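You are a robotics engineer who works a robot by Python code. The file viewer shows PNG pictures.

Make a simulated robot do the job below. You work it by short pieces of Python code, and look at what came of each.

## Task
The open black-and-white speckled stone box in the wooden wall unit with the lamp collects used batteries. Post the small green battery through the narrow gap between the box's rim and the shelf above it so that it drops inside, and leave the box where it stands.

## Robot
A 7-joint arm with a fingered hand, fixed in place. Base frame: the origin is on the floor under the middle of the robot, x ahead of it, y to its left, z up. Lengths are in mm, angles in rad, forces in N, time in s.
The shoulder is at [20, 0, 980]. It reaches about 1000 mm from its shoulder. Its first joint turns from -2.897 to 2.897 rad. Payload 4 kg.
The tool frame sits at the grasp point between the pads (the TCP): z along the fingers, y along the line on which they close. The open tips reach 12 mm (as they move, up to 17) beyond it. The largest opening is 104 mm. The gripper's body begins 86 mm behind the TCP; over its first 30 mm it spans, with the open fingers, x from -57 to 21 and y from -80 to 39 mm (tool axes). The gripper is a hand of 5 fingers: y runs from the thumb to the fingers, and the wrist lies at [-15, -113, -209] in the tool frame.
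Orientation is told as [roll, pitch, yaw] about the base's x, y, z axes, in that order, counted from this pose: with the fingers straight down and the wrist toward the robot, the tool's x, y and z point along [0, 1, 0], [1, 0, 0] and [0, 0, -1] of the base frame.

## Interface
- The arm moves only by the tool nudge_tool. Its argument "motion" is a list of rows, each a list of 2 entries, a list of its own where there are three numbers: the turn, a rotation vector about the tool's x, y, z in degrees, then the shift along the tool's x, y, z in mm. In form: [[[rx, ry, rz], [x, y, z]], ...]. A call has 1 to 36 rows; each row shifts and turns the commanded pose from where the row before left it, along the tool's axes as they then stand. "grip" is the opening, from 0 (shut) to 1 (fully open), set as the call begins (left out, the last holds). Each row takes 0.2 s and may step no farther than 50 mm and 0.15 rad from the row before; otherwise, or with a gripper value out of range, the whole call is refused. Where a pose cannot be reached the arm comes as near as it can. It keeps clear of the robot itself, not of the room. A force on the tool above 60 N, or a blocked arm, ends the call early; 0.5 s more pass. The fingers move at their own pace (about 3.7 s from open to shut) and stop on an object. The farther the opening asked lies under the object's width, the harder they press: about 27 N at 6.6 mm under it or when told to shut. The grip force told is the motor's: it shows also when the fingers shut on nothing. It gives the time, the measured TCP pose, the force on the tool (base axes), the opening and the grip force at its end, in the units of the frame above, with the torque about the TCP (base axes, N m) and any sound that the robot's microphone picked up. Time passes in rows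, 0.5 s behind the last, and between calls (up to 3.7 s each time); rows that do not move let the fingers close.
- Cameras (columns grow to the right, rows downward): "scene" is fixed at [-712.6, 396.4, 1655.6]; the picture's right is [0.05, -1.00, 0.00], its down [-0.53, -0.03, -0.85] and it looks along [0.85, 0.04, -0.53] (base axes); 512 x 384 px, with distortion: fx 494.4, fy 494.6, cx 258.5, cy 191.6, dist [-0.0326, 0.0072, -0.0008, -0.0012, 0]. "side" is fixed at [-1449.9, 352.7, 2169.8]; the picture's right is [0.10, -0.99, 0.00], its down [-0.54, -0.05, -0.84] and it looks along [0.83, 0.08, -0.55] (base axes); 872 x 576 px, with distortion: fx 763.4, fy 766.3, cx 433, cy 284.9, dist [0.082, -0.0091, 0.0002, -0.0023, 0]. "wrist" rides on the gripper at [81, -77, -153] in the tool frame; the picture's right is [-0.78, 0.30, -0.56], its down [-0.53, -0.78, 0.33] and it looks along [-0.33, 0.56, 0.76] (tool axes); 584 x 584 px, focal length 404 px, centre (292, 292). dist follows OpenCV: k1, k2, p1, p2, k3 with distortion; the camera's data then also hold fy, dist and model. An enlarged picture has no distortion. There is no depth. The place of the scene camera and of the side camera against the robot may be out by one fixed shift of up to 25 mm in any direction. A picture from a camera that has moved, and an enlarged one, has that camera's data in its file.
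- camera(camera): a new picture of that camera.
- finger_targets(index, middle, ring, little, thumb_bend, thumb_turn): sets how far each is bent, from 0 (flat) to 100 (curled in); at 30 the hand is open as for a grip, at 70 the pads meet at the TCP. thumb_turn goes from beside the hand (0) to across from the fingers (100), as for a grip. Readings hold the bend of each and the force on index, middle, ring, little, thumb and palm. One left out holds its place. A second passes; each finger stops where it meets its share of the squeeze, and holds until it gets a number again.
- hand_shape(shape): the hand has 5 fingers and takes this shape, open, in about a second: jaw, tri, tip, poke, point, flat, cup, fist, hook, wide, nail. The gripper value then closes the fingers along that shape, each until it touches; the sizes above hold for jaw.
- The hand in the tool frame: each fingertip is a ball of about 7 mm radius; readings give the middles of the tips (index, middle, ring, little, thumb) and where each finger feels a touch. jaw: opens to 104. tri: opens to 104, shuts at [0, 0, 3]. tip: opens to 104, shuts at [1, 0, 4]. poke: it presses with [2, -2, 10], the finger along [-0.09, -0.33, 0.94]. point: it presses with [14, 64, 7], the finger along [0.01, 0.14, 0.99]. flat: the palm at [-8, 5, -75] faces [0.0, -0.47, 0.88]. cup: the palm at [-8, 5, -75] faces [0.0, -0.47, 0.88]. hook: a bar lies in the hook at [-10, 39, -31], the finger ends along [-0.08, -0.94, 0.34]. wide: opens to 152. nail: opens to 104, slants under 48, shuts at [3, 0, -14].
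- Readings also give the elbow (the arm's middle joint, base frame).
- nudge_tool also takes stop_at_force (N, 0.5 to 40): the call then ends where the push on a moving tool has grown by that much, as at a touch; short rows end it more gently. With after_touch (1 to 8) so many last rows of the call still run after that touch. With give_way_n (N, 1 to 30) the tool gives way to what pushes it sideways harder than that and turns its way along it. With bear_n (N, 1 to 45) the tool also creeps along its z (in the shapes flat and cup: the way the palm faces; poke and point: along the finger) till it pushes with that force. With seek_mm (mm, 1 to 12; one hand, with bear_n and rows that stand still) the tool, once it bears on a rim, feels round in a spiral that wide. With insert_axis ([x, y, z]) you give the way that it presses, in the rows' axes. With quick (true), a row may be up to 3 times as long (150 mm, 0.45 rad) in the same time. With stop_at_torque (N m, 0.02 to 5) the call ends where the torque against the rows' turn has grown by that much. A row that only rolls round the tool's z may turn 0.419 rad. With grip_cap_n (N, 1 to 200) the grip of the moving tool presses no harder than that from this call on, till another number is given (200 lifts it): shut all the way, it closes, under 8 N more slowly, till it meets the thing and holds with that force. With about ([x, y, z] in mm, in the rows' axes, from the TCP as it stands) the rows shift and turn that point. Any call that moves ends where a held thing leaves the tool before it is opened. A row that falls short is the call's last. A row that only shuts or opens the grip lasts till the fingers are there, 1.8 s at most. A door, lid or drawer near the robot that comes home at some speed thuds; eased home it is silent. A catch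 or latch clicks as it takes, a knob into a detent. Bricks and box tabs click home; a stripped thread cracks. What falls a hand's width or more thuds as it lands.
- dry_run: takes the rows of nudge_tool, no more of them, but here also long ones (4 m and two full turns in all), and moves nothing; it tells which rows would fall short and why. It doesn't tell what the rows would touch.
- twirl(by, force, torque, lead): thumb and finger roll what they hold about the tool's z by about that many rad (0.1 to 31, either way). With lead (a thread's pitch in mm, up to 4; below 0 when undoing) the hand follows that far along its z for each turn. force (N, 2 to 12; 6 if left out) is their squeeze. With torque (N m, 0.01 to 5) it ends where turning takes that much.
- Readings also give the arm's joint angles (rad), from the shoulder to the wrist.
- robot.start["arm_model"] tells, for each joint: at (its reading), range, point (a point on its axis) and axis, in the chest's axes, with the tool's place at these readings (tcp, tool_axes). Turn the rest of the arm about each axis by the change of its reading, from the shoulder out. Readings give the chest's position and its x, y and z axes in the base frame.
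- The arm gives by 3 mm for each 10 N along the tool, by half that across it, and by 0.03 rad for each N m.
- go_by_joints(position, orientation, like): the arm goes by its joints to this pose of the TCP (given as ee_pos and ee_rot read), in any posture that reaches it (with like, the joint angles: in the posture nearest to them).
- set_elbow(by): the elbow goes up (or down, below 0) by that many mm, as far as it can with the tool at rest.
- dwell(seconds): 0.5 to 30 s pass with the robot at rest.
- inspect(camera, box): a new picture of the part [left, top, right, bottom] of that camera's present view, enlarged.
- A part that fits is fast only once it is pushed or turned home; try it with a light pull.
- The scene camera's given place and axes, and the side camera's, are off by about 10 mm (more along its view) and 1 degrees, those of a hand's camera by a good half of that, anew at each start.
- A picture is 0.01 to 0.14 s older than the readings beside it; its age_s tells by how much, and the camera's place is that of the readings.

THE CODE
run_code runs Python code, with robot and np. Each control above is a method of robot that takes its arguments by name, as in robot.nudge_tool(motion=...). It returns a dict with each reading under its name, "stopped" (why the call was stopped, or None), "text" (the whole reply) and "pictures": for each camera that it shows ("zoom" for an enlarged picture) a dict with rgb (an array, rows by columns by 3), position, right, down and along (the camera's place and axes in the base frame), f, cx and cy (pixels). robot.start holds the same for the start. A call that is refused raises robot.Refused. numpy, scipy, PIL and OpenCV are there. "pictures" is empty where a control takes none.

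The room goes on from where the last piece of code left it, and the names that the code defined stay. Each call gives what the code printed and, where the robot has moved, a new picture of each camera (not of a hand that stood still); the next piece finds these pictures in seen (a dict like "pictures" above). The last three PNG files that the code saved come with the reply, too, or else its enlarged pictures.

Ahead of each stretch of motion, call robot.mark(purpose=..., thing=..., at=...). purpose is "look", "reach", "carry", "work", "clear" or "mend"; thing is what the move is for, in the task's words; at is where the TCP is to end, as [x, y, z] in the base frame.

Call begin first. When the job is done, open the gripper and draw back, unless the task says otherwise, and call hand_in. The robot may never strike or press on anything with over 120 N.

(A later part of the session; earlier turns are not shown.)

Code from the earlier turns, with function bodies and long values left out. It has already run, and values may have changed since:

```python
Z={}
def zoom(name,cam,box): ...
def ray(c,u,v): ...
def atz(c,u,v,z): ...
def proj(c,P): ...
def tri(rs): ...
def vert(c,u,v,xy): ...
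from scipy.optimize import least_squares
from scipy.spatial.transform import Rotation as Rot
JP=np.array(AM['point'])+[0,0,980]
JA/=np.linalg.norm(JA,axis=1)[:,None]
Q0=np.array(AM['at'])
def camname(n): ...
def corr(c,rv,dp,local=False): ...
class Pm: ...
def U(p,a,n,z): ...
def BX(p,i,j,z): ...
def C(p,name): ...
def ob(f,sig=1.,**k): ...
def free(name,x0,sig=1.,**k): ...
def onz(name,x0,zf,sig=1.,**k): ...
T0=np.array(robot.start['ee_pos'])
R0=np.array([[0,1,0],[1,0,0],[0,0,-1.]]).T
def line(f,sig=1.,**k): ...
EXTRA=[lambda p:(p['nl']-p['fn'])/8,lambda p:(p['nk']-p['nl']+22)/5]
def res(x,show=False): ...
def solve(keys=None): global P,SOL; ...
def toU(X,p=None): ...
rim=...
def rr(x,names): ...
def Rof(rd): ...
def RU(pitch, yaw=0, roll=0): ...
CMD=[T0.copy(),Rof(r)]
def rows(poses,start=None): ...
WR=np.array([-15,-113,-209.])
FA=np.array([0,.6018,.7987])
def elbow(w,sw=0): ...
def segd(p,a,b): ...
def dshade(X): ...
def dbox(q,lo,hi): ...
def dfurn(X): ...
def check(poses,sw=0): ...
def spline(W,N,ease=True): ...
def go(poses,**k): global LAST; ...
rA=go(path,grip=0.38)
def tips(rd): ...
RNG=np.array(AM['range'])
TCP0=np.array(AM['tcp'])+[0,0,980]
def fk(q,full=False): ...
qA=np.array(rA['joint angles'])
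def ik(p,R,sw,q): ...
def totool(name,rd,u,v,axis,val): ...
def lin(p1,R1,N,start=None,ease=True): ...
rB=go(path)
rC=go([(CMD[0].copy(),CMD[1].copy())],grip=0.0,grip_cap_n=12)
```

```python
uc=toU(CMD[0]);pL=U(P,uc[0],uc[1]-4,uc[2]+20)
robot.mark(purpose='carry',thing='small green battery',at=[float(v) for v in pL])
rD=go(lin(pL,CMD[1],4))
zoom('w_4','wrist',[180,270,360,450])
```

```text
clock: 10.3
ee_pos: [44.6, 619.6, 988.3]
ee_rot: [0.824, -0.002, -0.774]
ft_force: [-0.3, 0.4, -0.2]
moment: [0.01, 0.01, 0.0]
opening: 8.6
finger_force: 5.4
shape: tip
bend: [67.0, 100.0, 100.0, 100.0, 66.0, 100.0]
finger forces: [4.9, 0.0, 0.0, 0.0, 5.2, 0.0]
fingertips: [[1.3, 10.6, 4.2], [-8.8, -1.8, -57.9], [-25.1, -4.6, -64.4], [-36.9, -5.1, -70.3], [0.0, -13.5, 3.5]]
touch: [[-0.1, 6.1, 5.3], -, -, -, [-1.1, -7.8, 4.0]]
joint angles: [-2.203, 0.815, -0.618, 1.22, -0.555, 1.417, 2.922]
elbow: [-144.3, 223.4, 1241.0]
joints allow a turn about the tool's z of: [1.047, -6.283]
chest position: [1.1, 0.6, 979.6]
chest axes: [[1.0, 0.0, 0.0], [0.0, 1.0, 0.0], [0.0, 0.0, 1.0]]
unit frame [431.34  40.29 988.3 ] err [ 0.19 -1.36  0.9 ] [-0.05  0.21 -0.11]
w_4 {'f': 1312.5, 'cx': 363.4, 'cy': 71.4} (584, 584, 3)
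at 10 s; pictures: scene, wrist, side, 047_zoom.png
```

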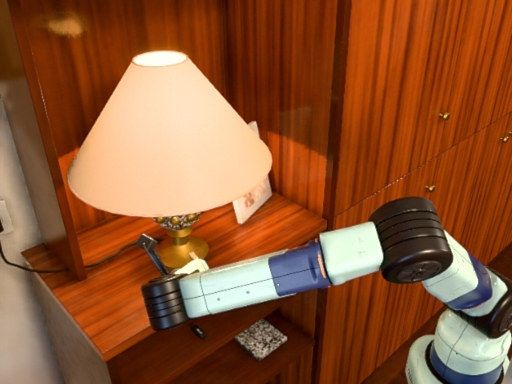

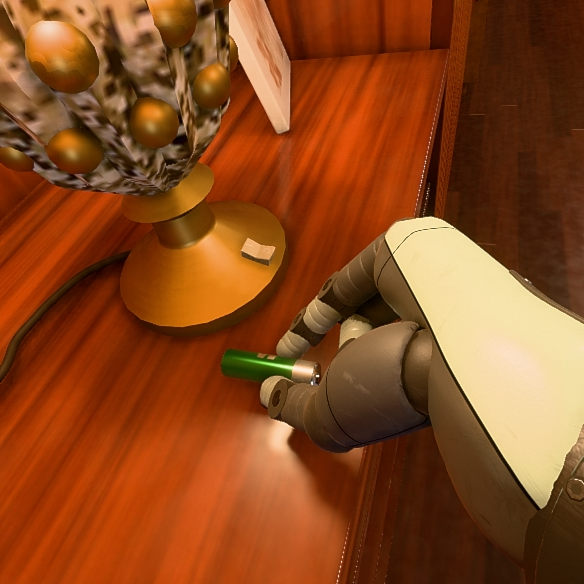

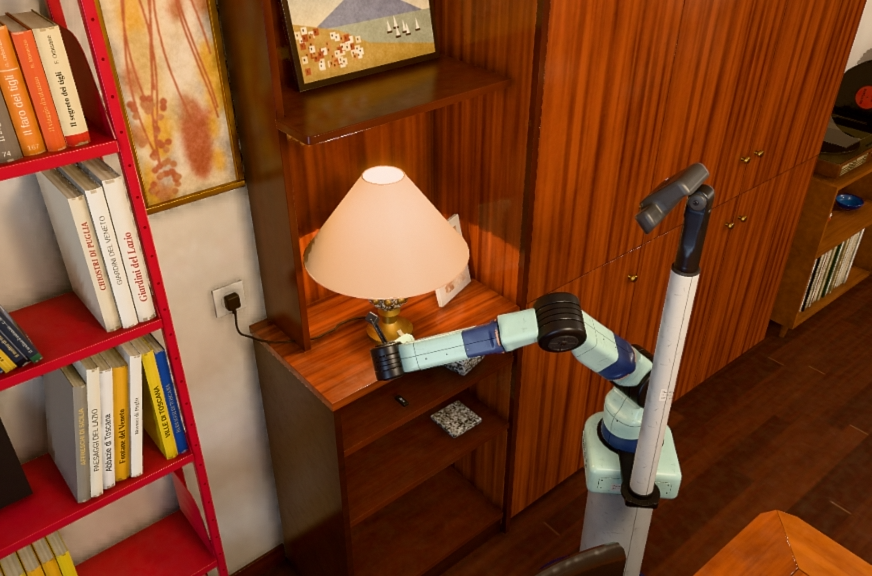

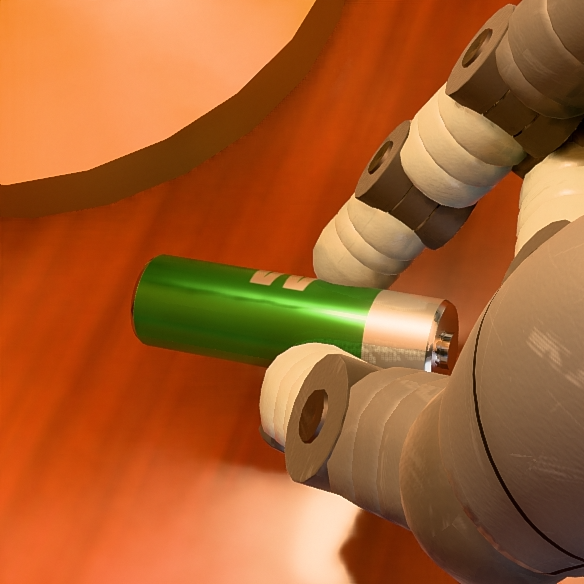

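```python
EXTRA.append(lambda p:(p['zt']-954.3)/1.0)
solve(['wristr','wristp','O','yaw','zt','th','z1','box','byaw','bw','bd','bh','batp','batm'])
f=least_squares(rr,[160,620,190,1170],args=(list(rim),));LS=f.x;print('rim',LS)
bp=np.r_[P['batp'],P['zt']+7.2];bm=np.r_[P['batm'],P['zt']+7.2]
BT=[Rof(rC).T@(b-rC['ee_pos']) for b in(bp,bm)];print('battery in tool',BT)
print([toU(BX(P,i,j,P['z1']+P['bh'])) for i,j in[(0,0),(1,0),(1,1),(0,1),(.5,0),(.5,.5)]])
HS=[([81,-77,-153],24),([86,-85,-164],22),([50,-85,-165],16),(WR,62),(WR+FA*60,48),(WR+FA*100,42),([-15,-30,-105],38),([-15,0,-85],36),([0,-38,-72],20),([0,-30,-40],11),([0,-13,3],9),([8,25,-80],15),([2,35,-28],10),([1,11,4],8),([-35,20,-60],22),([-12,15,-35],12),([-28,15,-38],12),(BT[0],8),(BT[1],8)]
qD=np.array(rD['joint angles'])
def clear(q):
    p,R,e=fk(q);w=p+R@WR;hs=[(p+R@np.array(c,float),r_) for c,r_ in HS];arm=[(w+(e-w)*t,58) for t in np.linspace(.1,1,8)]
    return [min(f(c)-r_ for c,r_ in s) for f in(dshade,dfurn) for s in(hs,arm)]
def ypr(R):
    z=R[:,2];pit=np.degrees(np.arcsin(-z[2]));yaw=np.degrees(np.arctan2(z[1],z[0]))-(P['yaw']-90);return np.array([pit,yaw,np.degrees(Rot.from_matrix(RU(pit,yaw).T@R).as_rotvec()[2])])
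for pit,yaw in[(5,13),(5,0)]:
  for sw in(-.9,-.6,-.3):
    q1=ik(U(P,115,-60,900),RU(pit,yaw),sw,np.array([-2.4,.9,-.7,2.5,1.4,-.9,1.7]))
    q2=ik(U(P,128,70,895),RU(pit,yaw),sw,q1)
    cl=np.array([clear(qD+(q1-qD)*t) for t in np.linspace(0,1,21)])
    print(pit,yaw,sw,q1,q2,cl.min(0))
    if sw==-.6:
        for t in np.linspace(0,1,11):
            p,R,e=fk(qD+(q1-qD)*t);print('    ',toU(p),ypr(R),np.array(clear(qD+(q1-qD)*t)))
```

```text
sd_low [712. 449.] [-2.05  2.45]
cost 35.21724152274451
wristr [ 0.85 -0.12 -0.29] +- [0.1 0.1 0.1]
wristp [ 5.11  1.17 -5.19] +- [0.6 0.5 1.3]
O [322.26 288.08] +- [1.5 0.9]
yaw 135.34 +- 0.1
zt 953.79 +- 0.8
th 22.65 +- 0.8
z1 775.76 +- 1.3
box [172.26  36.13] +- [1.2 1.2]
byaw 13.34 +- 0.6
bw 107.36 +- 1.5
bd 107.24 +- 1.6
bh 97.23 +- 1.4
batp [ 36.2  613.89] +- [0.7 0.4]
batm [ 69.6  648.05] +- [0.9 0.5]
rim [ 168.74  632.14  205.5  1200.48]
battery in tool [array([-14.38,  -0.6 ,  -6.54]), array([18.08, -0.59, 28.51])]
[array([172.26,  36.13, 872.99]), array([ 67.79,  60.9 , 872.99]), array([ 92.54, 165.25, 872.99]), array([197.  , 140.48, 872.99]), array([120.03,  48.52, 872.99]), array([132.4 , 100.69, 872.99])]
5 13 -0.9 [-2.71  1.1  -0.97  2.55  1.55 -0.66  1.69] [-2.3   1.12 -1.    2.26  1.24 -0.66  1.74] [ 22.51  84.34  -9.   134.83]
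5 13 -0.6 [-2.48  0.88 -0.76  2.55  1.48 -0.95  1.67] [-2.1   0.91 -0.76  2.26  1.2  -0.92  1.61] [ 22.51  84.34  -9.   130.35]
     [430.29  41.21 987.56] [42.84  0.03 -0.16] [ 22.51  84.34  19.63 172.37]
     [446.59  16.8  902.91] [53.58 16.92 11.52] [ 84.26 104.02  -1.14 149.09]
     [459.65 -13.41 836.69] [57.28 38.72 30.48] [132.43 125.52  31.66 134.84]
     [467.26 -39.53 790.41] [53.85 55.73 46.4 ] [161.85 147.63   5.72 130.35]
     [465.44 -54.69 762.6 ] [46.82 62.46 53.27] [190.49 169.17  21.98 134.86]
     [449.33 -56.66 750.7 ] [39.06 61.37 52.94] [217.35 189.18  25.44 146.39]
     [414.69 -48.16 752.7 ] [31.78 55.46 47.84] [237.32 209.35  13.28 162.69]
     [359.78 -35.86 768.04] [25.16 46.62 39.29] [236.26 229.5   -2.05 181.7 ]
     [286.69 -28.45 797.36] [18.86 36.06 28.06] [236.36 248.17  18.17 202.32]
     [201.81 -34.44 841.47] [12.35 24.63 14.75] [245.66 266.61  60.49 224.42]
     [115.   -60.   899.99] [ 5. 13. -0.] [263.17 285.28  26.94 247.9 ]
5 13 -0.3 [-2.15  0.71 -0.44  2.55  1.41 -1.23  1.63] [-1.8   0.75 -0.43  2.26  1.14 -1.17  1.49] [ 22.51  84.34  -9.   117.37]
5 0 -0.9 [-2.73  1.1  -1.01  2.41  2.09 -0.7   1.18] [-2.34  1.13 -1.    2.13  1.84 -0.66  1.21] [ 22.51  84.34  -9.   138.36]
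5 0 -0.6 [-2.52  0.88 -0.78  2.41  1.88 -0.96  1.33] [-2.14  0.93 -0.75  2.13  1.65 -0.92  1.28] [ 22.51  84.34  -9.   135.79]
     [430.29  41.21 987.56] [42.84  0.03 -0.16] [ 22.51  84.34  19.63 172.37]
     [455.98  11.09 901.41] [54.93 20.07 14.28] [ 84.25 103.45   1.32 152.69]
     [480.76 -23.55 838.11] [57.5  46.25 37.18] [128.75 124.39  35.95 140.35]
     [500.4  -50.39 798.15] [51.55 63.66 53.1 ] [155.24 144.66  18.9  135.79]
     [508.49 -61.65 778.02] [42.54 68.46 57.79] [181.19 165.47  27.14 138.49]
     [497.91 -56.09 772.9 ] [33.78 65.22 55.41] [205.77 184.76  22.45 147.11]
     [462.94 -38.87 778.91] [26.38 57.13 48.77] [219.14 203.14   3.05 160.  ]
     [401.54 -19.84 794.28] [20.43 45.82 39.17] [217.22 221.44   8.63 175.73]
     [316.81 -10.68 819.16] [15.44 32.18 27.34] [217.5  239.66  30.43 193.03]
     [217.13 -21.87 854.39] [10.59 16.77 13.99] [227.03 257.83  57.26 211.39]
     [115. -60. 900.] [ 5. -0. -0.] [244.61 275.7   26.15 230.77]
5 0 -0.3 [-2.2   0.72 -0.45  2.41  1.74 -1.23  1.41] [-1.85  0.79 -0.42  2.13  1.5  -1.18  1.28] [ 22.51  84.34  -9.   124.03]
at 10 s; pictures: none, as the robot has not moved
```

```python
def jac(q):
    fr=fk(q,True);p=fr[6][0]@TCP0+fr[6][1];J=np.zeros((6,7))
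    for i,(R,t) in enumerate(fr):
        a=R@JA[i];J[:3,i]=np.cross(a,p-(R@JP[i]+t))/1000;J[3:,i]=a
    return J,p,fr[6][0]@R0
def track(poses,q,start,sub=4):
    out=[];pr=start;q=q.copy()
    for po in poses:
        for p,R in lin(*po,sub,start=pr,ease=False):
            for it in range(8):
                J,a,b=jac(q);e=np.r_[(p-a)/1000,Rot.from_matrix(R@b.T).as_rotvec()];w=np.ones(7)
                for k in range(2):
                    Jw=J*w;dq=Jw.T@np.linalg.solve(Jw@Jw.T+1e-4*np.eye(6),e);w=w*((q+dq<=RNG[:,1]+1e-3)&(q+dq>=RNG[:,0]-1e-3))
                q=np.clip(q+dq,RNG[:,0],RNG[:,1])
        out.append(q.copy());pr=po
    return out
pa=spline([[*toU(T0),90,45],[190,-90,1120,88,43],[240,-135,1060,72,30],[350,-105,1014,52,10],[*toU(rA['ee_pos']),42,0]],18)
print(track(pa,Q0,(T0,R0))[-1],qA)
uc=toU(CMD[0]);yc=ypr(CMD[1]);print(uc,yc)
pa=spline([[*uc,*yc[:2]],[330,-20,990,42,3],[200,-55,965,32,8],[115,-60,900,5,13]],20)
for (p,R),q in zip(pa,track(pa,qD,tuple(CMD))): print(toU(p),ypr(R),q,toU(fk(q)[2]))
print(robot.dry_run(motion=rows(pa))['text'])
```

```text
[-2.34  0.75 -0.65  1.33 -0.56  1.46  2.99] [-2.32  0.74 -0.63  1.32 -0.57  1.47  3.  ]
[431.62  41.48 987.4 ] [43.    0.28  0.  ]
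[424.39  35.92 987.93] [42.99  0.43  0.  ] [-2.22  0.79 -0.62  1.26 -0.56  1.4   2.93] [ 280.3  -378.27 1246.8 ]
[414.23  28.34 988.55] [42.96  0.66 -0.  ] [-2.24  0.76 -0.63  1.31 -0.57  1.39  2.95] [ 272.53 -385.29 1255.29]
[401.41  19.2  989.13] [42.89  0.97  0.  ] [-2.27  0.72 -0.64  1.38 -0.59  1.36  2.97] [ 262.44 -393.45 1265.28]
[386.17   9.05 989.58] [42.76  1.36  0.  ] [-2.3   0.68 -0.65  1.46 -0.61  1.34  2.99] [ 250.1  -402.11 1276.2 ]
[368.77  -1.46 989.87] [42.57  1.84 -0.  ] [-2.36  0.64 -0.71  1.54 -0.61  1.3   3.  ] [ 240.58 -417.84 1283.98]
[349.46 -11.59 989.98] [42.31  2.4   0.  ] [-2.45  0.62 -0.8   1.63 -0.6   1.25  3.  ] [ 231.46 -436.03 1290.05]
[328.51 -20.57 989.99] [41.97  3.05  0.  ] [-2.53  0.59 -0.9   1.72 -0.6   1.2   3.  ] [ 221.32 -453.43 1295.46]
[305.36 -28.95 988.72] [41.24  3.8   0.  ] [-2.64  0.58 -1.01  1.81 -0.59  1.14  3.  ] [ 212.98 -474.03 1297.84]
[280.32 -37.12 985.39] [39.87  4.69  0.  ] [-2.76  0.6  -1.16  1.91 -0.58  1.05  3.  ] [ 209.22 -499.99 1294.48]
[254.79 -44.45 980.42] [37.96  5.65  0.  ] [-2.85  0.64 -1.28  2.01 -0.56  0.94  3.  ] [ 213.91 -523.57 1284.27]
[230.28 -50.29 974.34] [35.65  6.64  0.  ] [-2.85  0.72 -1.34  2.07 -0.54  0.8   3.  ] [ 234.78 -534.57 1265.09]
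[208.24 -54.1  967.77] [33.11  7.61  0.  ] [-2.85  0.82 -1.41  2.15 -0.49  0.65  3.  ] [ 258.99 -547.33 1238.41]
[189.44 -55.89 960.84] [30.31  8.52  0.  ] [ 0.11 -0.91  1.6   2.29 -0.41  0.58  2.97] [ 248.81 -602.97 1212.66]
[172.58 -57.23 952.14] [26.73  9.39  0.  ] [ 0.11 -1.03  1.59  2.36 -0.35  0.46  2.99] [ 268.13 -618.03 1177.01]
[157.68 -58.29 942.24] [22.62 10.21  0.  ] [ 0.12 -1.17  1.6   2.43 -0.23  0.33  2.99] [ 289.44 -630.06 1129.97]
[144.88 -59.06 931.94] [18.33 10.96  0.  ] [ 0.14 -1.3   1.65  2.48 -0.09  0.23  2.99] [ 306.08 -636.97 1080.07]
[134.24 -59.57 921.96] [14.17 11.63 -0.  ] [ 0.15 -1.43  1.71  2.52  0.07  0.15  2.99] [ 315.83 -640.33 1031.97]
[125.75 -59.85 912.95] [10.41 12.21  0.  ] [ 0.15 -1.46  1.69  2.55  0.09  0.09  2.99] [ 318.47 -638.97 1021.21]
[119.36 -59.97 905.48] [ 7.29 12.67  0.  ] [ 0.17 -1.46  1.64  2.58  0.08  0.03  2.99] [ 322.88 -632.75 1021.21]
[115. -60. 900.] [ 5. 13.  0.] [ 0.2  -1.46  1.61  2.6   0.07 -0.02  2.99] [ 328.33 -624.69 1021.21]
would fall short: row 13, 14, 15, 16, 17, 18, 19, 20 (row 13: the arm would meet the robot's body; short by 4.0 mm and 0.017 rad; another posture of the arm reaches the last pose)
fingertips at the last pose, as now bent (base frame): [[209.0, 324.0, 901.0], [166.0, 277.0, 897.0], [159.0, 272.0, 881.0], [156.0, 267.0, 869.0], [188.0, 336.0, 900.0]]
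at 10 s; pictures: scene, wrist, side
```

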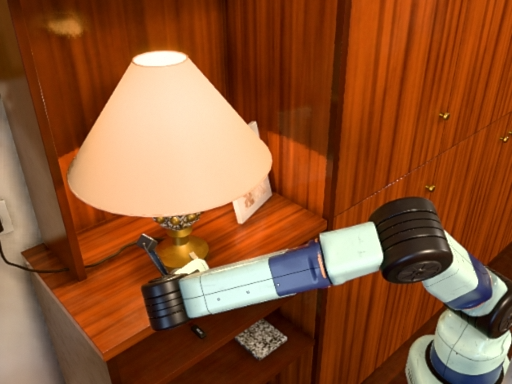

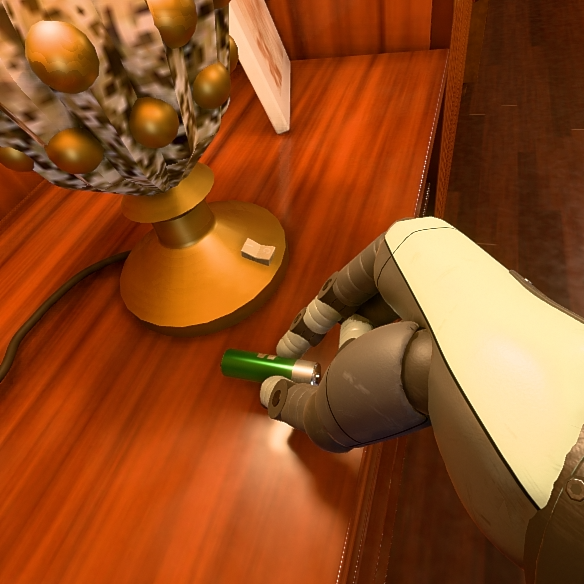

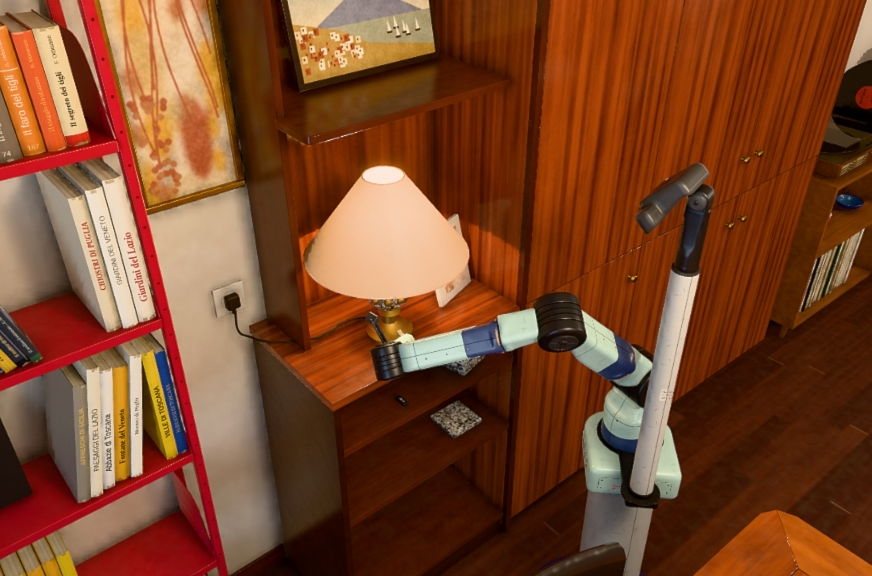

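```python
import itertools,time
t0=time.time();out=[]
q1s={sw:ik(U(P,112,-62,900),RU(5,13),sw,np.array([-2.4,.9,-.7,2.5,1.4,-.9,1.7])) for sw in(-.75,-.55)}
for a,n_,z,pit,yaw in itertools.product((150,210,270),(-30,-70),(990,1020),(43,52),(10,25,40)):
    pm_=U(P,a,n_,z);Rm=RU(pit,yaw);qm=track(lin(pm_,Rm,6),qD,tuple(CMD),1)[-1]
    for sw,q1 in q1s.items():
        qs=[qm+(q1-qm)*t for t in np.linspace(0,1,11)];ps=[fk(q) for q in qs]
        L=sum(np.linalg.norm(ps[i+1][0]-ps[i][0]) for i in range(10))+np.linalg.norm(pm_-CMD[0])
        A=np.degrees(sum(Rot.from_matrix(ps[i+1][1].T@ps[i][1]).magnitude() for i in range(10))+Rot.from_matrix(Rm.T@CMD[1]).magnitude())
        cl=np.array([clear(q) for q in qs]).min(0)
        out.append((L+2*A,a,n_,z,pit,yaw,sw,round(L),round(A),round(min(p[0][2] for p in ps)),cl.round(),qm))
out.sort(key=lambda x:x[0]);print(time.time()-t0)
for o in [o for o in out if o[10].min()>20][:20]: print(o[1:])
```

```text
3.6739373207092285
(270, -30, 990, 43, 25, -0.75, 635, 124, 813, array([ 43., 137.,  22., 233.]), array([-2.82,  0.29, -1.16,  2.11, -0.98,  0.85,  3.  ]))
(270, -30, 990, 43, 10, -0.75, 661, 113, 792, array([ 29., 120.,  22., 216.]), array([-2.69,  0.43, -1.05,  1.96, -0.75,  1.04,  3.  ]))
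(270, -70, 990, 43, 10, -0.75, 676, 112, 797, array([ 47., 141.,  29., 228.]), array([-2.81,  0.45, -1.12,  1.97, -0.69,  1.07,  2.99]))
(270, -30, 990, 43, 10, -0.55, 669, 121, 802, array([ 29., 120.,  22., 211.]), array([-2.69,  0.43, -1.05,  1.96, -0.75,  1.04,  3.  ]))
(270, -30, 990, 43, 25, -0.55, 647, 133, 825, array([ 43., 137.,  22., 227.]), array([-2.82,  0.29, -1.16,  2.11, -0.98,  0.85,  3.  ]))
(270, -30, 990, 43, 40, -0.75, 638, 142, 827, array([ 46., 141.,  26., 242.]), array([-2.86,  0.07, -1.21,  2.2 , -1.3 ,  0.74,  3.  ]))
(270, -70, 990, 43, 10, -0.55, 686, 121, 805, array([ 47., 141.,  29., 221.]), array([-2.81,  0.45, -1.12,  1.97, -0.69,  1.07,  2.99]))
(270, -70, 990, 43, 25, -0.75, 677, 128, 808, array([ 53., 149.,  29., 241.]), array([-2.86,  0.26, -1.13,  2.09, -0.96,  0.93,  3.  ]))
(270, -30, 990, 43, 40, -0.55, 653, 151, 842, array([ 46., 141.,  26., 236.]), array([-2.86,  0.07, -1.21,  2.2 , -1.3 ,  0.74,  3.  ]))
(270, -70, 990, 43, 25, -0.55, 688, 136, 820, array([ 53., 149.,  29., 234.]), array([-2.86,  0.26, -1.13,  2.09, -0.96,  0.93,  3.  ]))
(270, -70, 1020, 43, 10, -0.75, 729, 119, 797, array([ 33., 134.,  29., 232.]), array([-2.81,  0.35, -1.09,  1.94, -0.76,  1.18,  2.98]))
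(210, -70, 1020, 43, 10, -0.75, 752, 117, 810, array([ 24., 123.,  29., 233.]), array([-2.86,  0.25, -1.22,  2.04, -0.86,  1.12,  2.99]))
(270, -70, 1020, 43, 10, -0.55, 736, 127, 809, array([ 33., 134.,  29., 224.]), array([-2.81,  0.35, -1.09,  1.94, -0.76,  1.18,  2.98]))
(270, -30, 1020, 43, 25, -0.75, 729, 139, 788, array([ 27., 128.,  29., 231.]), array([-2.58,  0.12, -0.85,  2.07, -1.09,  1.03,  3.  ]))
(210, -70, 1020, 43, 10, -0.55, 763, 125, 822, array([ 24., 123.,  29., 226.]), array([-2.86,  0.25, -1.22,  2.04, -0.86,  1.12,  2.99]))
(270, -30, 1020, 43, 25, -0.55, 732, 146, 807, array([ 27., 128.,  29., 227.]), array([-2.58,  0.12, -0.85,  2.07, -1.09,  1.03,  3.  ]))
(270, -70, 990, 52, 10, -0.75, 762, 132, 760, array([ 34., 125.,  29., 223.]), array([-2.46,  0.25, -0.68,  1.95, -0.77,  1.26,  2.96]))
(270, -70, 1020, 43, 25, -0.75, 749, 139, 803, array([ 49., 150.,  29., 246.]), array([-2.86,  0.09, -1.05,  2.07, -1.05,  1.11,  3.  ]))
(270, -30, 1020, 43, 40, -0.75, 719, 155, 797, array([ 39., 141.,  29., 235.]), array([-2.51, -0.05, -0.8 ,  2.18, -1.31,  0.86,  2.94]))
(270, -70, 990, 52, 25, -0.75, 750, 144, 771, array([ 50., 144.,  29., 235.]), array([-2.5 ,  0.11, -0.69,  2.08, -0.95,  1.11,  2.9 ]))
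at 10 s; pictures: none, as the robot has not moved
```

```python
from scipy.optimize import minimize
def evalM(x,show=False):
    pm_=U(P,*x[:3]);Rm=RU(*x[3:6]);tr=track(lin(pm_,Rm,8,ease=False),qD,tuple(CMD),1);qm=tr[-1]
    q1=ik(U(P,112,-62,900),RU(5,13),x[6]/50,q1s[-.75])
    qs=[qm+(q1-qm)*t for t in np.linspace(0,1,11)];ps=[fk(q) for q in qs]
    L=sum(np.linalg.norm(ps[i+1][0]-ps[i][0]) for i in range(10))+np.linalg.norm(pm_-CMD[0])
    A=np.degrees(sum(Rot.from_matrix(ps[i+1][1].T@ps[i][1]).magnitude() for i in range(10))+Rot.from_matrix(Rm.T@CMD[1]).magnitude())
    cl=np.array([clear(q) for q in qs[:-1]]).min();cl0=np.array([clear(q) for q in tr]).min()
    lim=sum(np.maximum(0,np.abs(np.array(tr+qs)[:,0])-2.65))*300+sum(np.maximum(0,np.array(tr)[:,6]-2.95))*300
    sink=max(0,880-min(p[0][2] for p in ps))
    if show:
        for q in tr+qs:
            p,R,e=fk(q);print(toU(p).round(),ypr(R).round(),q,np.array(clear(q)).round(),e.round())
        print(L,A,cl,cl0)
    return L+2*A+10*max(0,40-cl)+10*max(0,20-cl0)+lim+3*sink+10*np.linalg.norm(ps[0][0]-pm_)+30*np.linalg.norm(q1-qm)
t0=time.time()
x0=np.array([220,-60,990,20,25,-25,-32.])
o=minimize(evalM,x0,method='Nelder-Mead',options=dict(maxfev=700,initial_simplex=np.vstack([x0,x0+np.diag([40,25,25,10,10,10,6])])))
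print(o.x,o.fun,time.time()-t0);evalM(o.x,True)
```

```text
[210.64 -50.66 999.04  25.2   21.53 -28.11 -30.04] 1049.4637634258092 40.423309564590454
[404.  30. 989.] [40.  3. -3.] [-2.28  0.73 -0.66  1.41 -0.66  1.3   2.97] [ 29.  95.  20. 184.] [-147.  193. 1262.]
[376.  18. 990.] [38.  5. -7.] [-2.45  0.71 -0.84  1.59 -0.68  1.16  2.97] [ 38. 111.  21. 197.] [-171.  159. 1268.]
[349.   7. 992.] [ 35.   8. -10.] [-2.62  0.73 -1.03  1.76 -0.71  1.    2.97] [ 51. 131.  23. 211.] [-198.  126. 1264.]
[321.  -5. 993.] [ 33.  10. -14.] [-2.78  0.78 -1.22  1.91 -0.73  0.84  2.98] [ 65. 154.  27. 226.] [-230.   94. 1250.]
[ 215.  -77. 1383.] [-26.  21. -14.] [-2.86  1.34 -2.34  2.06 -0.45  0.09  3.  ] [130. 191. 178. 339.] [-336.  102. 1067.]
[-252. -362.  863.] [  5. -62. -36.] [-2.86  2.06 -0.03  2.65  1.03  0.62  3.  ] [493. 535. 304. 344.] [-303.   92.  802.]
[ 327. -134. 1082.] [20. 50. -5.] [-2.65 -0.21 -0.51  2.38  1.42 -1.16  0.3 ] [111. 252. 170. 316.] [  91.  -38. 1351.]
[211. -51. 999.] [ 25.  22. -28.] [-2.47  0.18 -0.7   2.48  1.31 -1.2   0.46] [156. 234.  45. 261.] [ -32.   42. 1354.]
[211. -51. 999.] [ 25.  22. -28.] [-2.47  0.18 -0.7   2.48  1.31 -1.2   0.46] [156. 234.  45. 261.] [ -32.   42. 1354.]
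[208. -52. 984.] [ 24.  22. -25.] [-2.47  0.25 -0.71  2.49  1.32 -1.18  0.58] [164. 241.  33. 258.] [ -53.   58. 1348.]
[203. -53. 970.] [ 23.  22. -22.] [-2.47  0.32 -0.71  2.49  1.34 -1.15  0.7 ] [173. 246.  24. 255.] [ -73.   73. 1341.]
[196. -53. 957.] [ 21.  21. -19.] [-2.47  0.39 -0.72  2.5   1.36 -1.13  0.82] [183. 251.  19. 253.] [ -93.   89. 1332.]
[188. -54. 945.] [ 19.  21. -16.] [-2.48  0.46 -0.73  2.51  1.37 -1.1   0.95] [193. 256.  18. 251.] [-112.  104. 1321.]
[178. -55. 934.] [ 18.  20. -13.] [-2.48  0.53 -0.73  2.52  1.39 -1.08  1.07] [204. 261.  18. 250.] [-130.  118. 1308.]
[167. -56. 924.] [ 15.  19. -10.] [-2.48  0.6  -0.74  2.53  1.41 -1.05  1.19] [216. 265.  19. 249.] [-148.  131. 1294.]
[155. -57. 916.] [13. 18. -8.] [-2.48  0.67 -0.74  2.53  1.42 -1.03  1.31] [227. 271.  20. 249.] [-165.  144. 1279.]
[141. -59. 909.] [11. 16. -5.] [-2.48  0.74 -0.75  2.54  1.44 -1.    1.44] [240. 275.  23. 249.] [-182.  157. 1261.]
[127. -60. 904.] [ 8. 15. -2.] [-2.48  0.81 -0.75  2.55  1.46 -0.98  1.56] [252. 281.  26. 249.] [-197.  168. 1243.]
[112. -62. 900.] [ 5. 13. -0.] [-2.48  0.88 -0.76  2.56  1.47 -0.95  1.68] [265. 287.  29. 250.] [-211.  178. 1223.]
389.8575654704654 84.9975568733752 17.750423946555475 20.32627460818958
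at 10 s; pictures: none, as the robot has not moved
```

```python
def K(a): return np.array([[0,-a[2],a[1]],[a[2],0,-a[0]],[-a[1],a[0],0]])
KS=[K(a) for a in JA];KS2=[k@k for k in KS]
def fk(q,full=False):
    R=np.eye(3);t=np.zeros(3);fr=[]
    for i in range(7):
        d=q[i]-Q0[i];Ri=np.eye(3)+np.sin(d)*KS[i]+(1-np.cos(d))*KS2[i];t=t+R@(JP[i]-Ri@JP[i]);R=R@Ri;fr.append((R,t))
    if full: return fr
    return R@TCP0+t,R@R0,fr[2][0]@JP[3]+fr[2][1]
def track2(poses,q):
    out=[];q=q.copy()
    for p,R in poses:
        for it in range(3):
            J,a,b=jac(q);e=np.r_[(p-a)/1000,Rot.from_matrix(R@b.T).as_rotvec()]
            dq=J.T@np.linalg.solve(J@J.T+1e-4*np.eye(6),e);q=q+dq*min(1,.2/max(1e-9,np.abs(dq).max()))
        out.append(q.copy())
    return out
PRE=U(P,112,-68,898);RP=RU(5,13)
q1=ik(PRE,RP,-.6,q1s[-.75])
def evalM(x,show=False):
    pm_=U(P,*x[:3]);Rm=RU(*x[3:6]);tr=track2(lin(pm_,Rm,10,ease=False),qD);qm=tr[-1]
    qs=[qm+(q1-qm)*t for t in np.linspace(0,1,11)];ps=[fk(q) for q in qs]
    L=sum(np.linalg.norm(ps[i+1][0]-ps[i][0]) for i in range(10))+np.linalg.norm(pm_-CMD[0])
    A=np.degrees(sum(Rot.from_matrix(ps[i+1][1].T@ps[i][1]).magnitude() for i in range(10))+Rot.from_matrix(Rm.T@CMD[1]).magnitude())
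    cl=min(dfurn(p+R@np.array(c,float))-r_ for p,R,e in ps[:-1] for c,r_ in (HS[-1],HS[13],HS[10]))
    lim=sum(np.maximum(0,np.abs(np.array(tr+qs)[:,0])-2.65))*1000+sum(np.maximum(0,np.array(tr)[:,6]-2.95))*2000+max(0,.25-qm[5])*2000
    sink=max(0,880-min(p[0][2] for p in ps))
    if show:
        for q in tr+qs:
            p,R,e=fk(q);print(toU(p).round(),ypr(R).round(),q,np.array(clear(q)).round(),e.round())
        print(L,A,cl)
    return L+2*A+20*max(0,36-cl)+lim+3*sink+10*np.linalg.norm(ps[0][0]-pm_)
t0=time.time()
x0=np.array([250,-60,1000,25,25,-45.])
o=minimize(evalM,x0,method='Nelder-Mead',options=dict(maxfev=1200,initial_simplex=np.vstack([x0,x0+np.diag([40,25,25,10,10,10])])))
print(o.x,o.fun,time.time()-t0);evalM(o.x,True)
```

```text
[229.34 -60.64 946.07  43.27  90.73  31.89] 841.262372337087 7.037823915481567
[411.  31. 983.] [45.  9.  3.] [-2.24  0.69 -0.62  1.41 -0.6   1.25  2.91] [ 18.  78.  14. 189.] [-132.  190. 1272.]
[391.  21. 979.] [46. 18.  5.] [-2.27  0.58 -0.63  1.58 -0.66  1.1   2.89] [ 16.  75.   9. 203.] [-115.  159. 1298.]
[371.  11. 975.] [47. 27.  9.] [-2.29  0.47 -0.63  1.73 -0.73  0.96  2.87] [ 17.  76.   5. 214.] [ -93.  128. 1319.]
[351.   1. 971.] [48. 36. 12.] [-2.3   0.36 -0.65  1.86 -0.79  0.83  2.83] [ 18.  80.   0. 222.] [ -68.   99. 1336.]
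[330. -10. 967.] [48. 45. 16.] [-2.29  0.25 -0.66  1.98 -0.85  0.71  2.78] [ 19.  88.  -4. 227.] [ -42.   71. 1348.]
[310. -20. 963.] [48. 55. 19.] [-2.26  0.15 -0.67  2.08 -0.9   0.58  2.69] [ 23.  99.  -8. 229.] [ -15.   43. 1356.]
[290. -30. 958.] [47. 64. 23.] [-2.21  0.05 -0.69  2.17 -0.9   0.46  2.55] [ 30. 112.   2. 229.] [   8.   17. 1359.]
[270. -40. 954.] [46. 73. 26.] [-2.16 -0.02 -0.73  2.24 -0.77  0.33  2.27] [ 40. 127.  11. 199.] [  25.   -7. 1360.]
[250. -51. 950.] [45. 82. 29.] [-2.21 -0.09 -0.88  2.28 -0.43  0.25  1.77] [ 53. 143.  14. 171.] [  41.  -28. 1358.]
[229. -61. 946.] [43. 91. 32.] [-2.43 -0.21 -1.18  2.31 -0.2   0.25  1.34] [ 68. 160.  20. 143.] [  80.  -52. 1352.]
[229. -61. 946.] [43. 91. 32.] [-2.43 -0.21 -1.18  2.31 -0.2   0.25  1.34] [ 68. 160.  20. 143.] [  80.  -52. 1352.]
[257. -62. 940.] [39. 86. 32.] [-2.44 -0.1  -1.14  2.34 -0.03  0.13  1.38] [ 71. 157.  24. 167.] [  49.  -25. 1358.]
[276. -61. 930.] [36. 80. 31.] [-2.44  0.01 -1.09  2.36  0.14  0.01  1.41] [ 82. 161.  27. 191.] [  18.    2. 1360.]
[286. -58. 917.] [33. 73. 30.] [-2.45  0.12 -1.05  2.39  0.31 -0.11  1.44] [ 98. 171.  30. 209.] [ -14.   28. 1357.]
[285. -54. 903.] [30. 65. 28.] [-2.46  0.23 -1.01  2.41  0.48 -0.23  1.48] [118. 186.  36. 210.] [ -46.   54. 1350.]
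[274. -49. 889.] [28. 56. 26.] [-2.46  0.34 -0.96  2.44  0.65 -0.35  1.51] [141. 205.  40. 212.] [ -78.   79. 1339.]
[253. -45. 878.] [25. 47. 22.] [-2.47  0.45 -0.92  2.46  0.82 -0.47  1.55] [166. 224.  45. 217.] [-109.  102. 1323.]
[224. -44. 872.] [22. 38. 17.] [-2.48  0.56 -0.88  2.49  0.99 -0.59  1.58] [192. 243.  48. 224.] [-138.  123. 1303.]
[189. -46. 873.] [18. 29. 12.] [-2.49  0.66 -0.83  2.51  1.16 -0.71  1.62] [219. 259.  45. 234.] [-166.  143. 1279.]
[150. -54. 881.] [12. 20.  6.] [-2.49  0.77 -0.79  2.54  1.33 -0.83  1.65] [244. 276.  38. 244.] [-192.  160. 1252.]
[112. -68. 898.] [ 5. 13. -0.] [-2.5   0.88 -0.75  2.56  1.5  -0.95  1.69] [271. 292.  35. 256.] [-216.  175. 1221.]
502.83737188915484 156.78512830203024 35.99999986276322
at 10 s; pictures: none, as the robot has not moved
```

```python
def evalM2(x): return evalM(x)+10*max(0,x[4]-40)+10*max(0,985-x[2])
rs=[];t0=time.time()
for x0 in ([250,-70,1010,15,10,-60],[330,-70,1030,10,10,-60],[200,-70,1000,25,15,-50],[300,-80,1050,0,0,-80],[180,-80,1000,40,30,-20]):
    x0=np.array(x0,float)
    o=minimize(evalM2,x0,method='Nelder-Mead',options=dict(maxfev=900,initial_simplex=np.vstack([x0,x0+np.diag([40,25,25,10,10,10])])))
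    print(o.x,o.fun,time.time()-t0);rs.append(o)
o=min(rs,key=lambda o:o.fun);evalM(o.x,True)
```

```text
[ 235.69  -45.24  985.     88.2    19.17 -109.02] 1241.1361899198669 9.050656080245972
[ 222.42  -43.21  985.     85.84   19.87 -101.23] 1257.573282696757 18.124345779418945
[ 326.04  -32.87 1005.89   42.98   40.32   25.86] 1169.739764391738 27.309581995010376
[252.24 -43.39 985.    81.9   24.92 -97.8 ] 1233.1648380463553 36.38089418411255
[276.49 -42.15 985.2   76.5   40.   -73.92] 1223.2579054874036 45.63429594039917
[421.  34. 989.] [44.  4.  2.] [-2.23  0.75 -0.62  1.31 -0.57  1.35  2.93] [ 15.  79.  21. 185.] [-138.  205. 1258.]
[411.  27. 991.] [44.  8.  5.] [-2.25  0.68 -0.62  1.4  -0.58  1.28  2.94] [  8.  76.  22. 197.] [-131.  187. 1274.]
[400.  19. 993.] [44. 12.  8.] [-2.27  0.62 -0.63  1.48 -0.6   1.22  2.94] [  3.  74.  24. 208.] [-122.  169. 1289.]
[389.  12. 995.] [45. 16. 10.] [-2.29  0.56 -0.63  1.56 -0.62  1.17  2.95] [ -2.  74.  26. 219.] [-112.  151. 1303.]
[379.   4. 997.] [45. 20. 13.] [-2.3   0.49 -0.63  1.63 -0.64  1.11  2.95] [ -6.  75.  27. 229.] [-100.  133. 1315.]
[368.  -3. 998.] [45. 24. 16.] [-2.32  0.43 -0.64  1.7  -0.66  1.06  2.95] [-10.  77.  29. 238.] [ -87.  115. 1326.]
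[ 358.  -11. 1000.] [44. 28. 18.] [-2.34  0.36 -0.65  1.77 -0.69  1.02  2.95] [-11.  81.  31. 247.] [ -72.   96. 1336.]
[ 347.  -18. 1002.] [44. 32. 21.] [-2.35  0.29 -0.65  1.83 -0.72  0.97  2.95] [-10.  86.  33. 255.] [ -57.   78. 1344.]
[ 337.  -25. 1004.] [44. 36. 23.] [-2.36  0.22 -0.66  1.89 -0.74  0.93  2.94] [ -6.  92.  35. 262.] [ -40.   60. 1351.]
[ 326.  -33. 1006.] [43. 40. 26.] [-2.37  0.15 -0.66  1.95 -0.77  0.9   2.94] [ -3. 100.  37. 268.] [ -22.   41. 1356.]
[ 326.  -33. 1006.] [43. 40. 26.] [-2.37  0.15 -0.66  1.95 -0.77  0.9   2.94] [ -3. 100.  37. 268.] [ -22.   41. 1356.]
[356. -70. 940.] [46. 55. 39.] [-2.38  0.23 -0.67  2.01 -0.54  0.71  2.81] [ 42. 112.  36. 247.] [ -42.   59. 1350.]
[ 378. -102.  891.] [44. 66. 50.] [-2.39  0.3  -0.68  2.07 -0.32  0.53  2.69] [ 93. 133.  85. 230.] [ -62.   76. 1343.]
[ 391. -121.  854.] [40. 71. 56.] [-2.41  0.37 -0.69  2.13 -0.09  0.34  2.56] [135. 158. 111. 220.] [ -83.   93. 1334.]
[ 394. -125.  829.] [35. 70. 58.] [-2.42  0.45 -0.7   2.19  0.14  0.16  2.44] [168. 185. 103. 215.] [-103.  108. 1323.]
[ 382. -117.  812.] [30. 65. 55.] [-2.43  0.52 -0.7   2.25  0.37 -0.03  2.31] [192. 208.  88. 215.] [-123.  123. 1310.]
[353. -99. 805.] [26. 57. 48.] [-2.45  0.59 -0.71  2.32  0.59 -0.21  2.19] [210. 229.  68. 219.] [-143.  136. 1295.]
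[308. -78. 808.] [22. 47. 39.] [-2.46  0.66 -0.72  2.38  0.82 -0.4   2.06] [225. 247.  51. 226.] [-162.  148. 1279.]
[249. -62. 824.] [17. 36. 27.] [-2.47  0.74 -0.73  2.44  1.05 -0.58  1.94] [239. 264.  55. 236.] [-181.  158. 1261.]
[181. -56. 854.] [12. 24. 14.] [-2.49  0.81 -0.74  2.5   1.27 -0.77  1.81] [254. 278.  63. 246.] [-199.  167. 1242.]
[112. -68. 898.] [ 5. 13. -0.] [-2.5   0.88 -0.75  2.56  1.5  -0.95  1.69] [271. 292.  35. 256.] [-216.  175. 1221.]
670.8873783934145 134.71611983352386 36.06452565334112
at 10 s; pictures: none, as the robot has not moved
```

```python
def rvec(R):
    v=np.array([R[2,1]-R[1,2],R[0,2]-R[2,0],R[1,0]-R[0,1]])/2;s=np.linalg.norm(v)
    return v if s<1e-9 else v/s*np.arctan2(s,(np.trace(R)-1)/2)
def jac(q):
    fr=fk(q,True);p=fr[6][0]@TCP0+fr[6][1]
    A=np.array([R@JA[i] for i,(R,t) in enumerate(fr)]);D=np.array([p-R@JP[i]-t for i,(R,t) in enumerate(fr)])
    return np.vstack([np.cross(A,D).T/1000,A.T]),p,fr[6][0]@R0
def track3(poses,q,its=3):
    out=[];er=[];q=q.copy()
    for p,R in poses:
        for it in range(its):
            J,a,b=jac(q);e=np.r_[(p-a)/1000,rvec(R@b.T)]
            dq=J.T@np.linalg.solve(J@J.T+1e-4*np.eye(6),e)
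            if q[6]+dq[6]>3:
                d7=3-q[6];J6=J[:,:6];dq=np.r_[J6.T@np.linalg.solve(J6@J6.T+1e-4*np.eye(6),e-J[:,6]*d7),d7]
            q=q+dq*min(1,.2/max(1e-9,np.abs(dq).max()))
        out.append(q.copy());er.append(np.linalg.norm(e))
    return np.array(out),np.array(er)
W0=[*uc,*yc];W1=[112,-68,898,5,13,0]
def mkpath(x,N=24,ease=False):
    C_=np.array([W0,x[:6],x[6:12],x[12:18],W1],float);t=np.arange(1,N+1)/N
    if ease: t=.4*t+.6*(3*t*t-2*t**3)
    B=np.stack([(1-t)**4,4*t*(1-t)**3,6*t*t*(1-t)**2,4*t**3*(1-t),t**4],1)
    return [(U(P,*w[:3]),RU(*w[3:])) for w in B@C_]
def evalP(x,show=False):
    pa=mkpath(x);tr,er=track3(pa,qD);ps=[tuple(CMD)]+pa
    dl=np.array([np.linalg.norm(ps[i+1][0]-ps[i][0]) for i in range(len(pa))]);da=np.degrees([np.linalg.norm(rvec(ps[i+1][1].T@ps[i][1])) for i in range(len(pa))])
    dq=np.diff(np.vstack([qD,tr]),axis=0)
    cf=np.array([min(dfurn(p+R@np.array(c,float))-r_ for c,r_ in (HS[-1],HS[-2],HS[-3],HS[14])) for p,R in pa])
    cs=np.array([dshade(p+R@np.array(HS[1][0],float))-HS[1][1] for p,R in pa])
    pen=20*np.maximum(0,22-cf).sum()+20*np.maximum(0,22-cs).sum()+1000*np.maximum(0,-2.68-tr[:,0]).sum()+3000*er.sum()+1500*max(0,tr[-1,5]+.4)+300*max(0,tr[-1,6]-2.4)+1000*np.maximum(0,tr[:,3]-2.62).sum()
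    if show:
        for (p,R),q in zip(pa,tr): print(toU(p).round(),ypr(R).round(),q,np.array(clear(q)).round(),fk(q)[2].round())
        print(dl.sum(),da.sum(),pen)
    return np.sqrt(24*((dl**2).sum()+9*(da**2).sum()))+40*np.sqrt(24*(dq**2).sum())+pen
t0=time.time()
x0=np.array([330,0,1000,35,5,0, 220,-50,990,25,30,0, 140,-70,940,15,45,0.])
evalP(x0,True)
o=minimize(evalP,x0,method='Nelder-Mead',options=dict(maxfev=3000,adaptive=True,initial_simplex=np.vstack([x0,x0+np.diag([40,25,25,10,10,10]*3)])))
print(o.x,o.fun,time.time()-t0);evalP(o.x,True)
```

```text
[415.  34. 989.] [42.  1.  0.] [-2.24  0.77 -0.64  1.32 -0.59  1.36  2.96] [ 20.  86.  21. 180.] [-144.  207. 1254.]
[397.  27. 991.] [40.  3.  0.] [-2.28  0.72 -0.66  1.42 -0.63  1.31  3.  ] [ 20.  89.  22. 188.] [-143.  189. 1267.]
[380.  20. 991.] [39.  4.  0.] [-2.39  0.7  -0.78  1.52 -0.62  1.22  3.  ] [ 22.  96.  23. 196.] [-158.  168. 1271.]
[363.  13. 992.] [37.  6.  0.] [-2.49  0.69 -0.91  1.63 -0.6   1.12  3.  ] [ 25. 104.  23. 205.] [-174.  147. 1272.]
[346.   6. 992.] [36.  8.  0.] [-2.6   0.7  -1.03  1.73 -0.59  1.02  3.  ] [ 30. 115.  23. 213.] [-190.  126. 1271.]
[329.  -1. 991.] [34. 11.  0.] [-2.7   0.72 -1.15  1.82 -0.58  0.92  3.  ] [ 38. 127.  24. 222.] [-206.  107. 1266.]
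[312.  -8. 989.] [33. 13.  0.] [-2.79  0.74 -1.26  1.92 -0.57  0.81  3.  ] [ 47. 141.  26. 230.] [-222.   88. 1259.]
[296. -14. 987.] [31. 16.  0.] [-2.87  0.78 -1.36  2.01 -0.56  0.7   3.  ] [ 59. 155.  25. 237.] [-238.   71. 1250.]
[280. -21. 985.] [30. 18.  0.] [-2.94  0.83 -1.44  2.1  -0.55  0.58  3.  ] [ 71. 171.  25. 244.] [-254.   57. 1237.]
[264. -27. 982.] [28. 20.  0.] [-2.99  0.88 -1.51  2.19 -0.53  0.47  3.  ] [ 86. 187.  23. 250.] [-270.   45. 1221.]
[249. -33. 978.] [26. 23.  0.] [-3.02  0.94 -1.56  2.27 -0.51  0.35  3.  ] [101. 203.  20. 255.] [-285.   37. 1203.]
[234. -38. 974.] [25. 25.  0.] [-3.04  1.01 -1.6   2.34 -0.49  0.23  3.  ] [117. 219.  18. 260.] [-299.   33. 1183.]
[220. -43. 969.] [23. 26.  0.] [-3.05  1.07 -1.62  2.41 -0.46  0.11  3.  ] [134. 235.  17. 263.] [-312.   32. 1162.]
[206. -48. 964.] [22. 28.  0.] [-3.04  1.14 -1.63  2.47 -0.41  0.01  3.  ] [150. 251.  17. 266.] [-323.   35. 1139.]
[193. -52. 959.] [20. 29.  0.] [-3.03  1.2  -1.63  2.53 -0.36 -0.1   3.  ] [167. 266.  18. 268.] [-332.   40. 1117.]
[181. -55. 953.] [18. 30.  0.] [-3.01  1.26 -1.61  2.58 -0.3  -0.18  3.  ] [183. 280.  20. 270.] [-339.   47. 1095.]
[169. -59. 947.] [17. 30.  0.] [-2.99  1.32 -1.57  2.62 -0.22 -0.25  3.  ] [198. 293.  23. 272.] [-344.   55. 1073.]
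[158. -61. 940.] [15. 30.  0.] [-2.98  1.38 -1.52  2.65 -0.13 -0.3   3.  ] [213. 306.  26. 273.] [-348.   62. 1053.]
[148. -64. 933.] [13. 29.  0.] [-2.97  1.43 -1.46  2.66 -0.03 -0.32  3.  ] [226. 318.  28. 275.] [-350.   66. 1033.]
[139. -66. 926.] [12. 27.  0.] [-2.96  1.48 -1.4   2.67  0.08 -0.31  3.  ] [239. 328.  30. 277.] [-353.   67. 1015.]
[131. -67. 919.] [10. 25.  0.] [-2.97  1.53 -1.33  2.67  0.19 -0.27  3.  ] [249. 338.  31. 279.] [-354.   63.  995.]
[123. -68. 912.] [ 8. 22.  0.] [-2.99  1.58 -1.28  2.65  0.3  -0.19  3.  ] [258. 347.  32. 280.] [-356.   56.  975.]
[117. -68. 905.] [ 7. 18. -0.] [-3.02  1.65 -1.24  2.61  0.39 -0.08  3.  ] [266. 354.  33. 279.] [-356.   46.  952.]
[112. -68. 898.] [ 5. 13.  0.] [-3.04  1.72 -1.22  2.56  0.47  0.07  3.  ] [271. 358.  35. 276.] [-354.   36.  925.]
364.81754651426513 62.20198066854728 7100.443209064289
[ 304.38   94.98 1022.75    6.95  -25.3   -26.1   148.4    12.21  938.92
   43.36  -16.46    5.75  -28.78   49.44 1233.59  -87.56   49.07   18.66] 2338.9118962975294 45.65977764129639
[410.  49. 992.] [38. -4. -4.] [-2.23  0.83 -0.67  1.27 -0.62  1.4   2.99] [ 26.  89.  23. 162.] [-152.  221. 1237.]
[388.  54. 995.] [33. -7. -6.] [-2.31  0.87 -0.81  1.33 -0.59  1.36  3.  ] [ 31.  95.  25. 152.] [-175.  216. 1225.]
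[365.  57. 997.] [30. -9. -8.] [-2.37  0.93 -0.95  1.39 -0.54  1.3   3.  ] [ 36. 100.  26. 143.] [-199.  211. 1208.]
[342.  59. 999.] [ 27. -11.  -9.] [-2.43  0.98 -1.07  1.45 -0.49  1.25  3.  ] [ 41. 104.  24. 137.] [-219.  206. 1192.]
[ 319.   59. 1001.] [ 24. -12.  -9.] [-2.48  1.04 -1.18  1.53 -0.44  1.18  3.  ] [ 45. 109.  23. 133.] [-238.  200. 1174.]
[ 295.   58. 1003.] [ 22. -12.  -9.] [-2.53  1.09 -1.28  1.61 -0.39  1.1   3.  ] [ 48. 114.  22. 132.] [-257.  194. 1154.]
[ 272.   56. 1006.] [ 19. -11.  -8.] [-2.57  1.16 -1.37  1.69 -0.33  1.    3.  ] [ 50. 121.  22. 133.] [-274.  187. 1132.]
[ 248.   53. 1010.] [ 16. -10.  -7.] [-2.61  1.23 -1.45  1.78 -0.27  0.9   3.  ] [ 52. 129.  22. 136.] [-289.  181. 1107.]
[ 225.   50. 1015.] [12. -8. -5.] [-2.64  1.31 -1.53  1.88 -0.2   0.78  3.  ] [ 54. 139.  23. 141.] [-303.  175. 1078.]
[ 202.   47. 1021.] [ 8. -5. -3.] [-2.67  1.39 -1.59  1.97 -0.12  0.65  3.  ] [ 61. 151.  24. 146.] [-312.  171. 1049.]
[ 180.   43. 1027.] [ 4. -3. -2.] [-2.68  1.47 -1.64  2.07 -0.03  0.51  3.  ] [ 73. 164.  25. 152.] [-318.  169. 1019.]
[ 159.   39. 1034.] [-1.  1.  0.] [-2.68  1.54 -1.67  2.16  0.06  0.36  3.  ] [ 90. 179.  27. 158.] [-320.  169.  992.]
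[ 139.   35. 1041.] [-6.  4.  2.] [-2.67  1.6  -1.68  2.25  0.16  0.21  3.  ] [112. 194.  28. 163.] [-318.  173.  970.]
[ 120.   30. 1047.] [-11.   8.   4.] [-2.65  1.64 -1.68  2.33  0.27  0.05  3.  ] [127. 210.  29. 167.] [-314.  180.  955.]
[ 104.   25. 1053.] [-15.  11.   5.] [-2.62  1.65 -1.65  2.39  0.38 -0.11  3.  ] [126. 225.  29. 170.] [-308.  190.  950.]
[  90.   20. 1056.] [-20.  15.   6.] [-2.58  1.64 -1.61  2.45  0.49 -0.28  3.  ] [129. 239.  29. 173.] [-301.  202.  954.]
[  79.   13. 1057.] [-23.  18.   7.] [-2.54  1.61 -1.56  2.49  0.57 -0.44  3.  ] [134. 253.  28. 175.] [-293.  215.  965.]
[  71.    7. 1054.] [-26.  20.   8.] [-2.5   1.57 -1.5   2.52  0.65 -0.58  3.  ] [142. 266.  19. 178.] [-285.  226.  978.]
[  66.   -1. 1047.] [-27.  22.   8.] [-2.48  1.55 -1.44  2.55  0.7  -0.68  3.  ] [152. 279.  15. 184.] [-281.  232.  986.]
[  65.  -11. 1034.] [-26.  23.   7.] [-2.5   1.57 -1.38  2.58  0.74 -0.72  3.  ] [165. 294.  16. 194.] [-284.  228.  981.]
[  69.  -22. 1014.] [-23.  23.   6.] [-2.56  1.6  -1.32  2.6   0.79 -0.68  2.97] [182. 312.  26. 209.] [-297.  209.  967.]
[ 78. -35. 986.] [-17.  21.   5.] [-2.68  1.64 -1.26  2.62  0.85 -0.55  2.88] [206. 330.  33. 230.] [-319.  169.  953.]
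[ 92. -50. 948.] [-8. 18.  3.] [-2.86  1.69 -1.22  2.61  0.92 -0.29  2.71] [241. 347.  22. 255.] [-343.  103.  933.]
[112. -68. 898.] [ 5. 13.  0.] [-3.06  1.76 -1.24  2.56  0.92  0.11  2.56] [271. 360.  35. 277.] [-352.   30.  907.]
563.3227365672991 121.75016594248532 1396.3544503446562
at 10 s; pictures: none, as the robot has not moved
```

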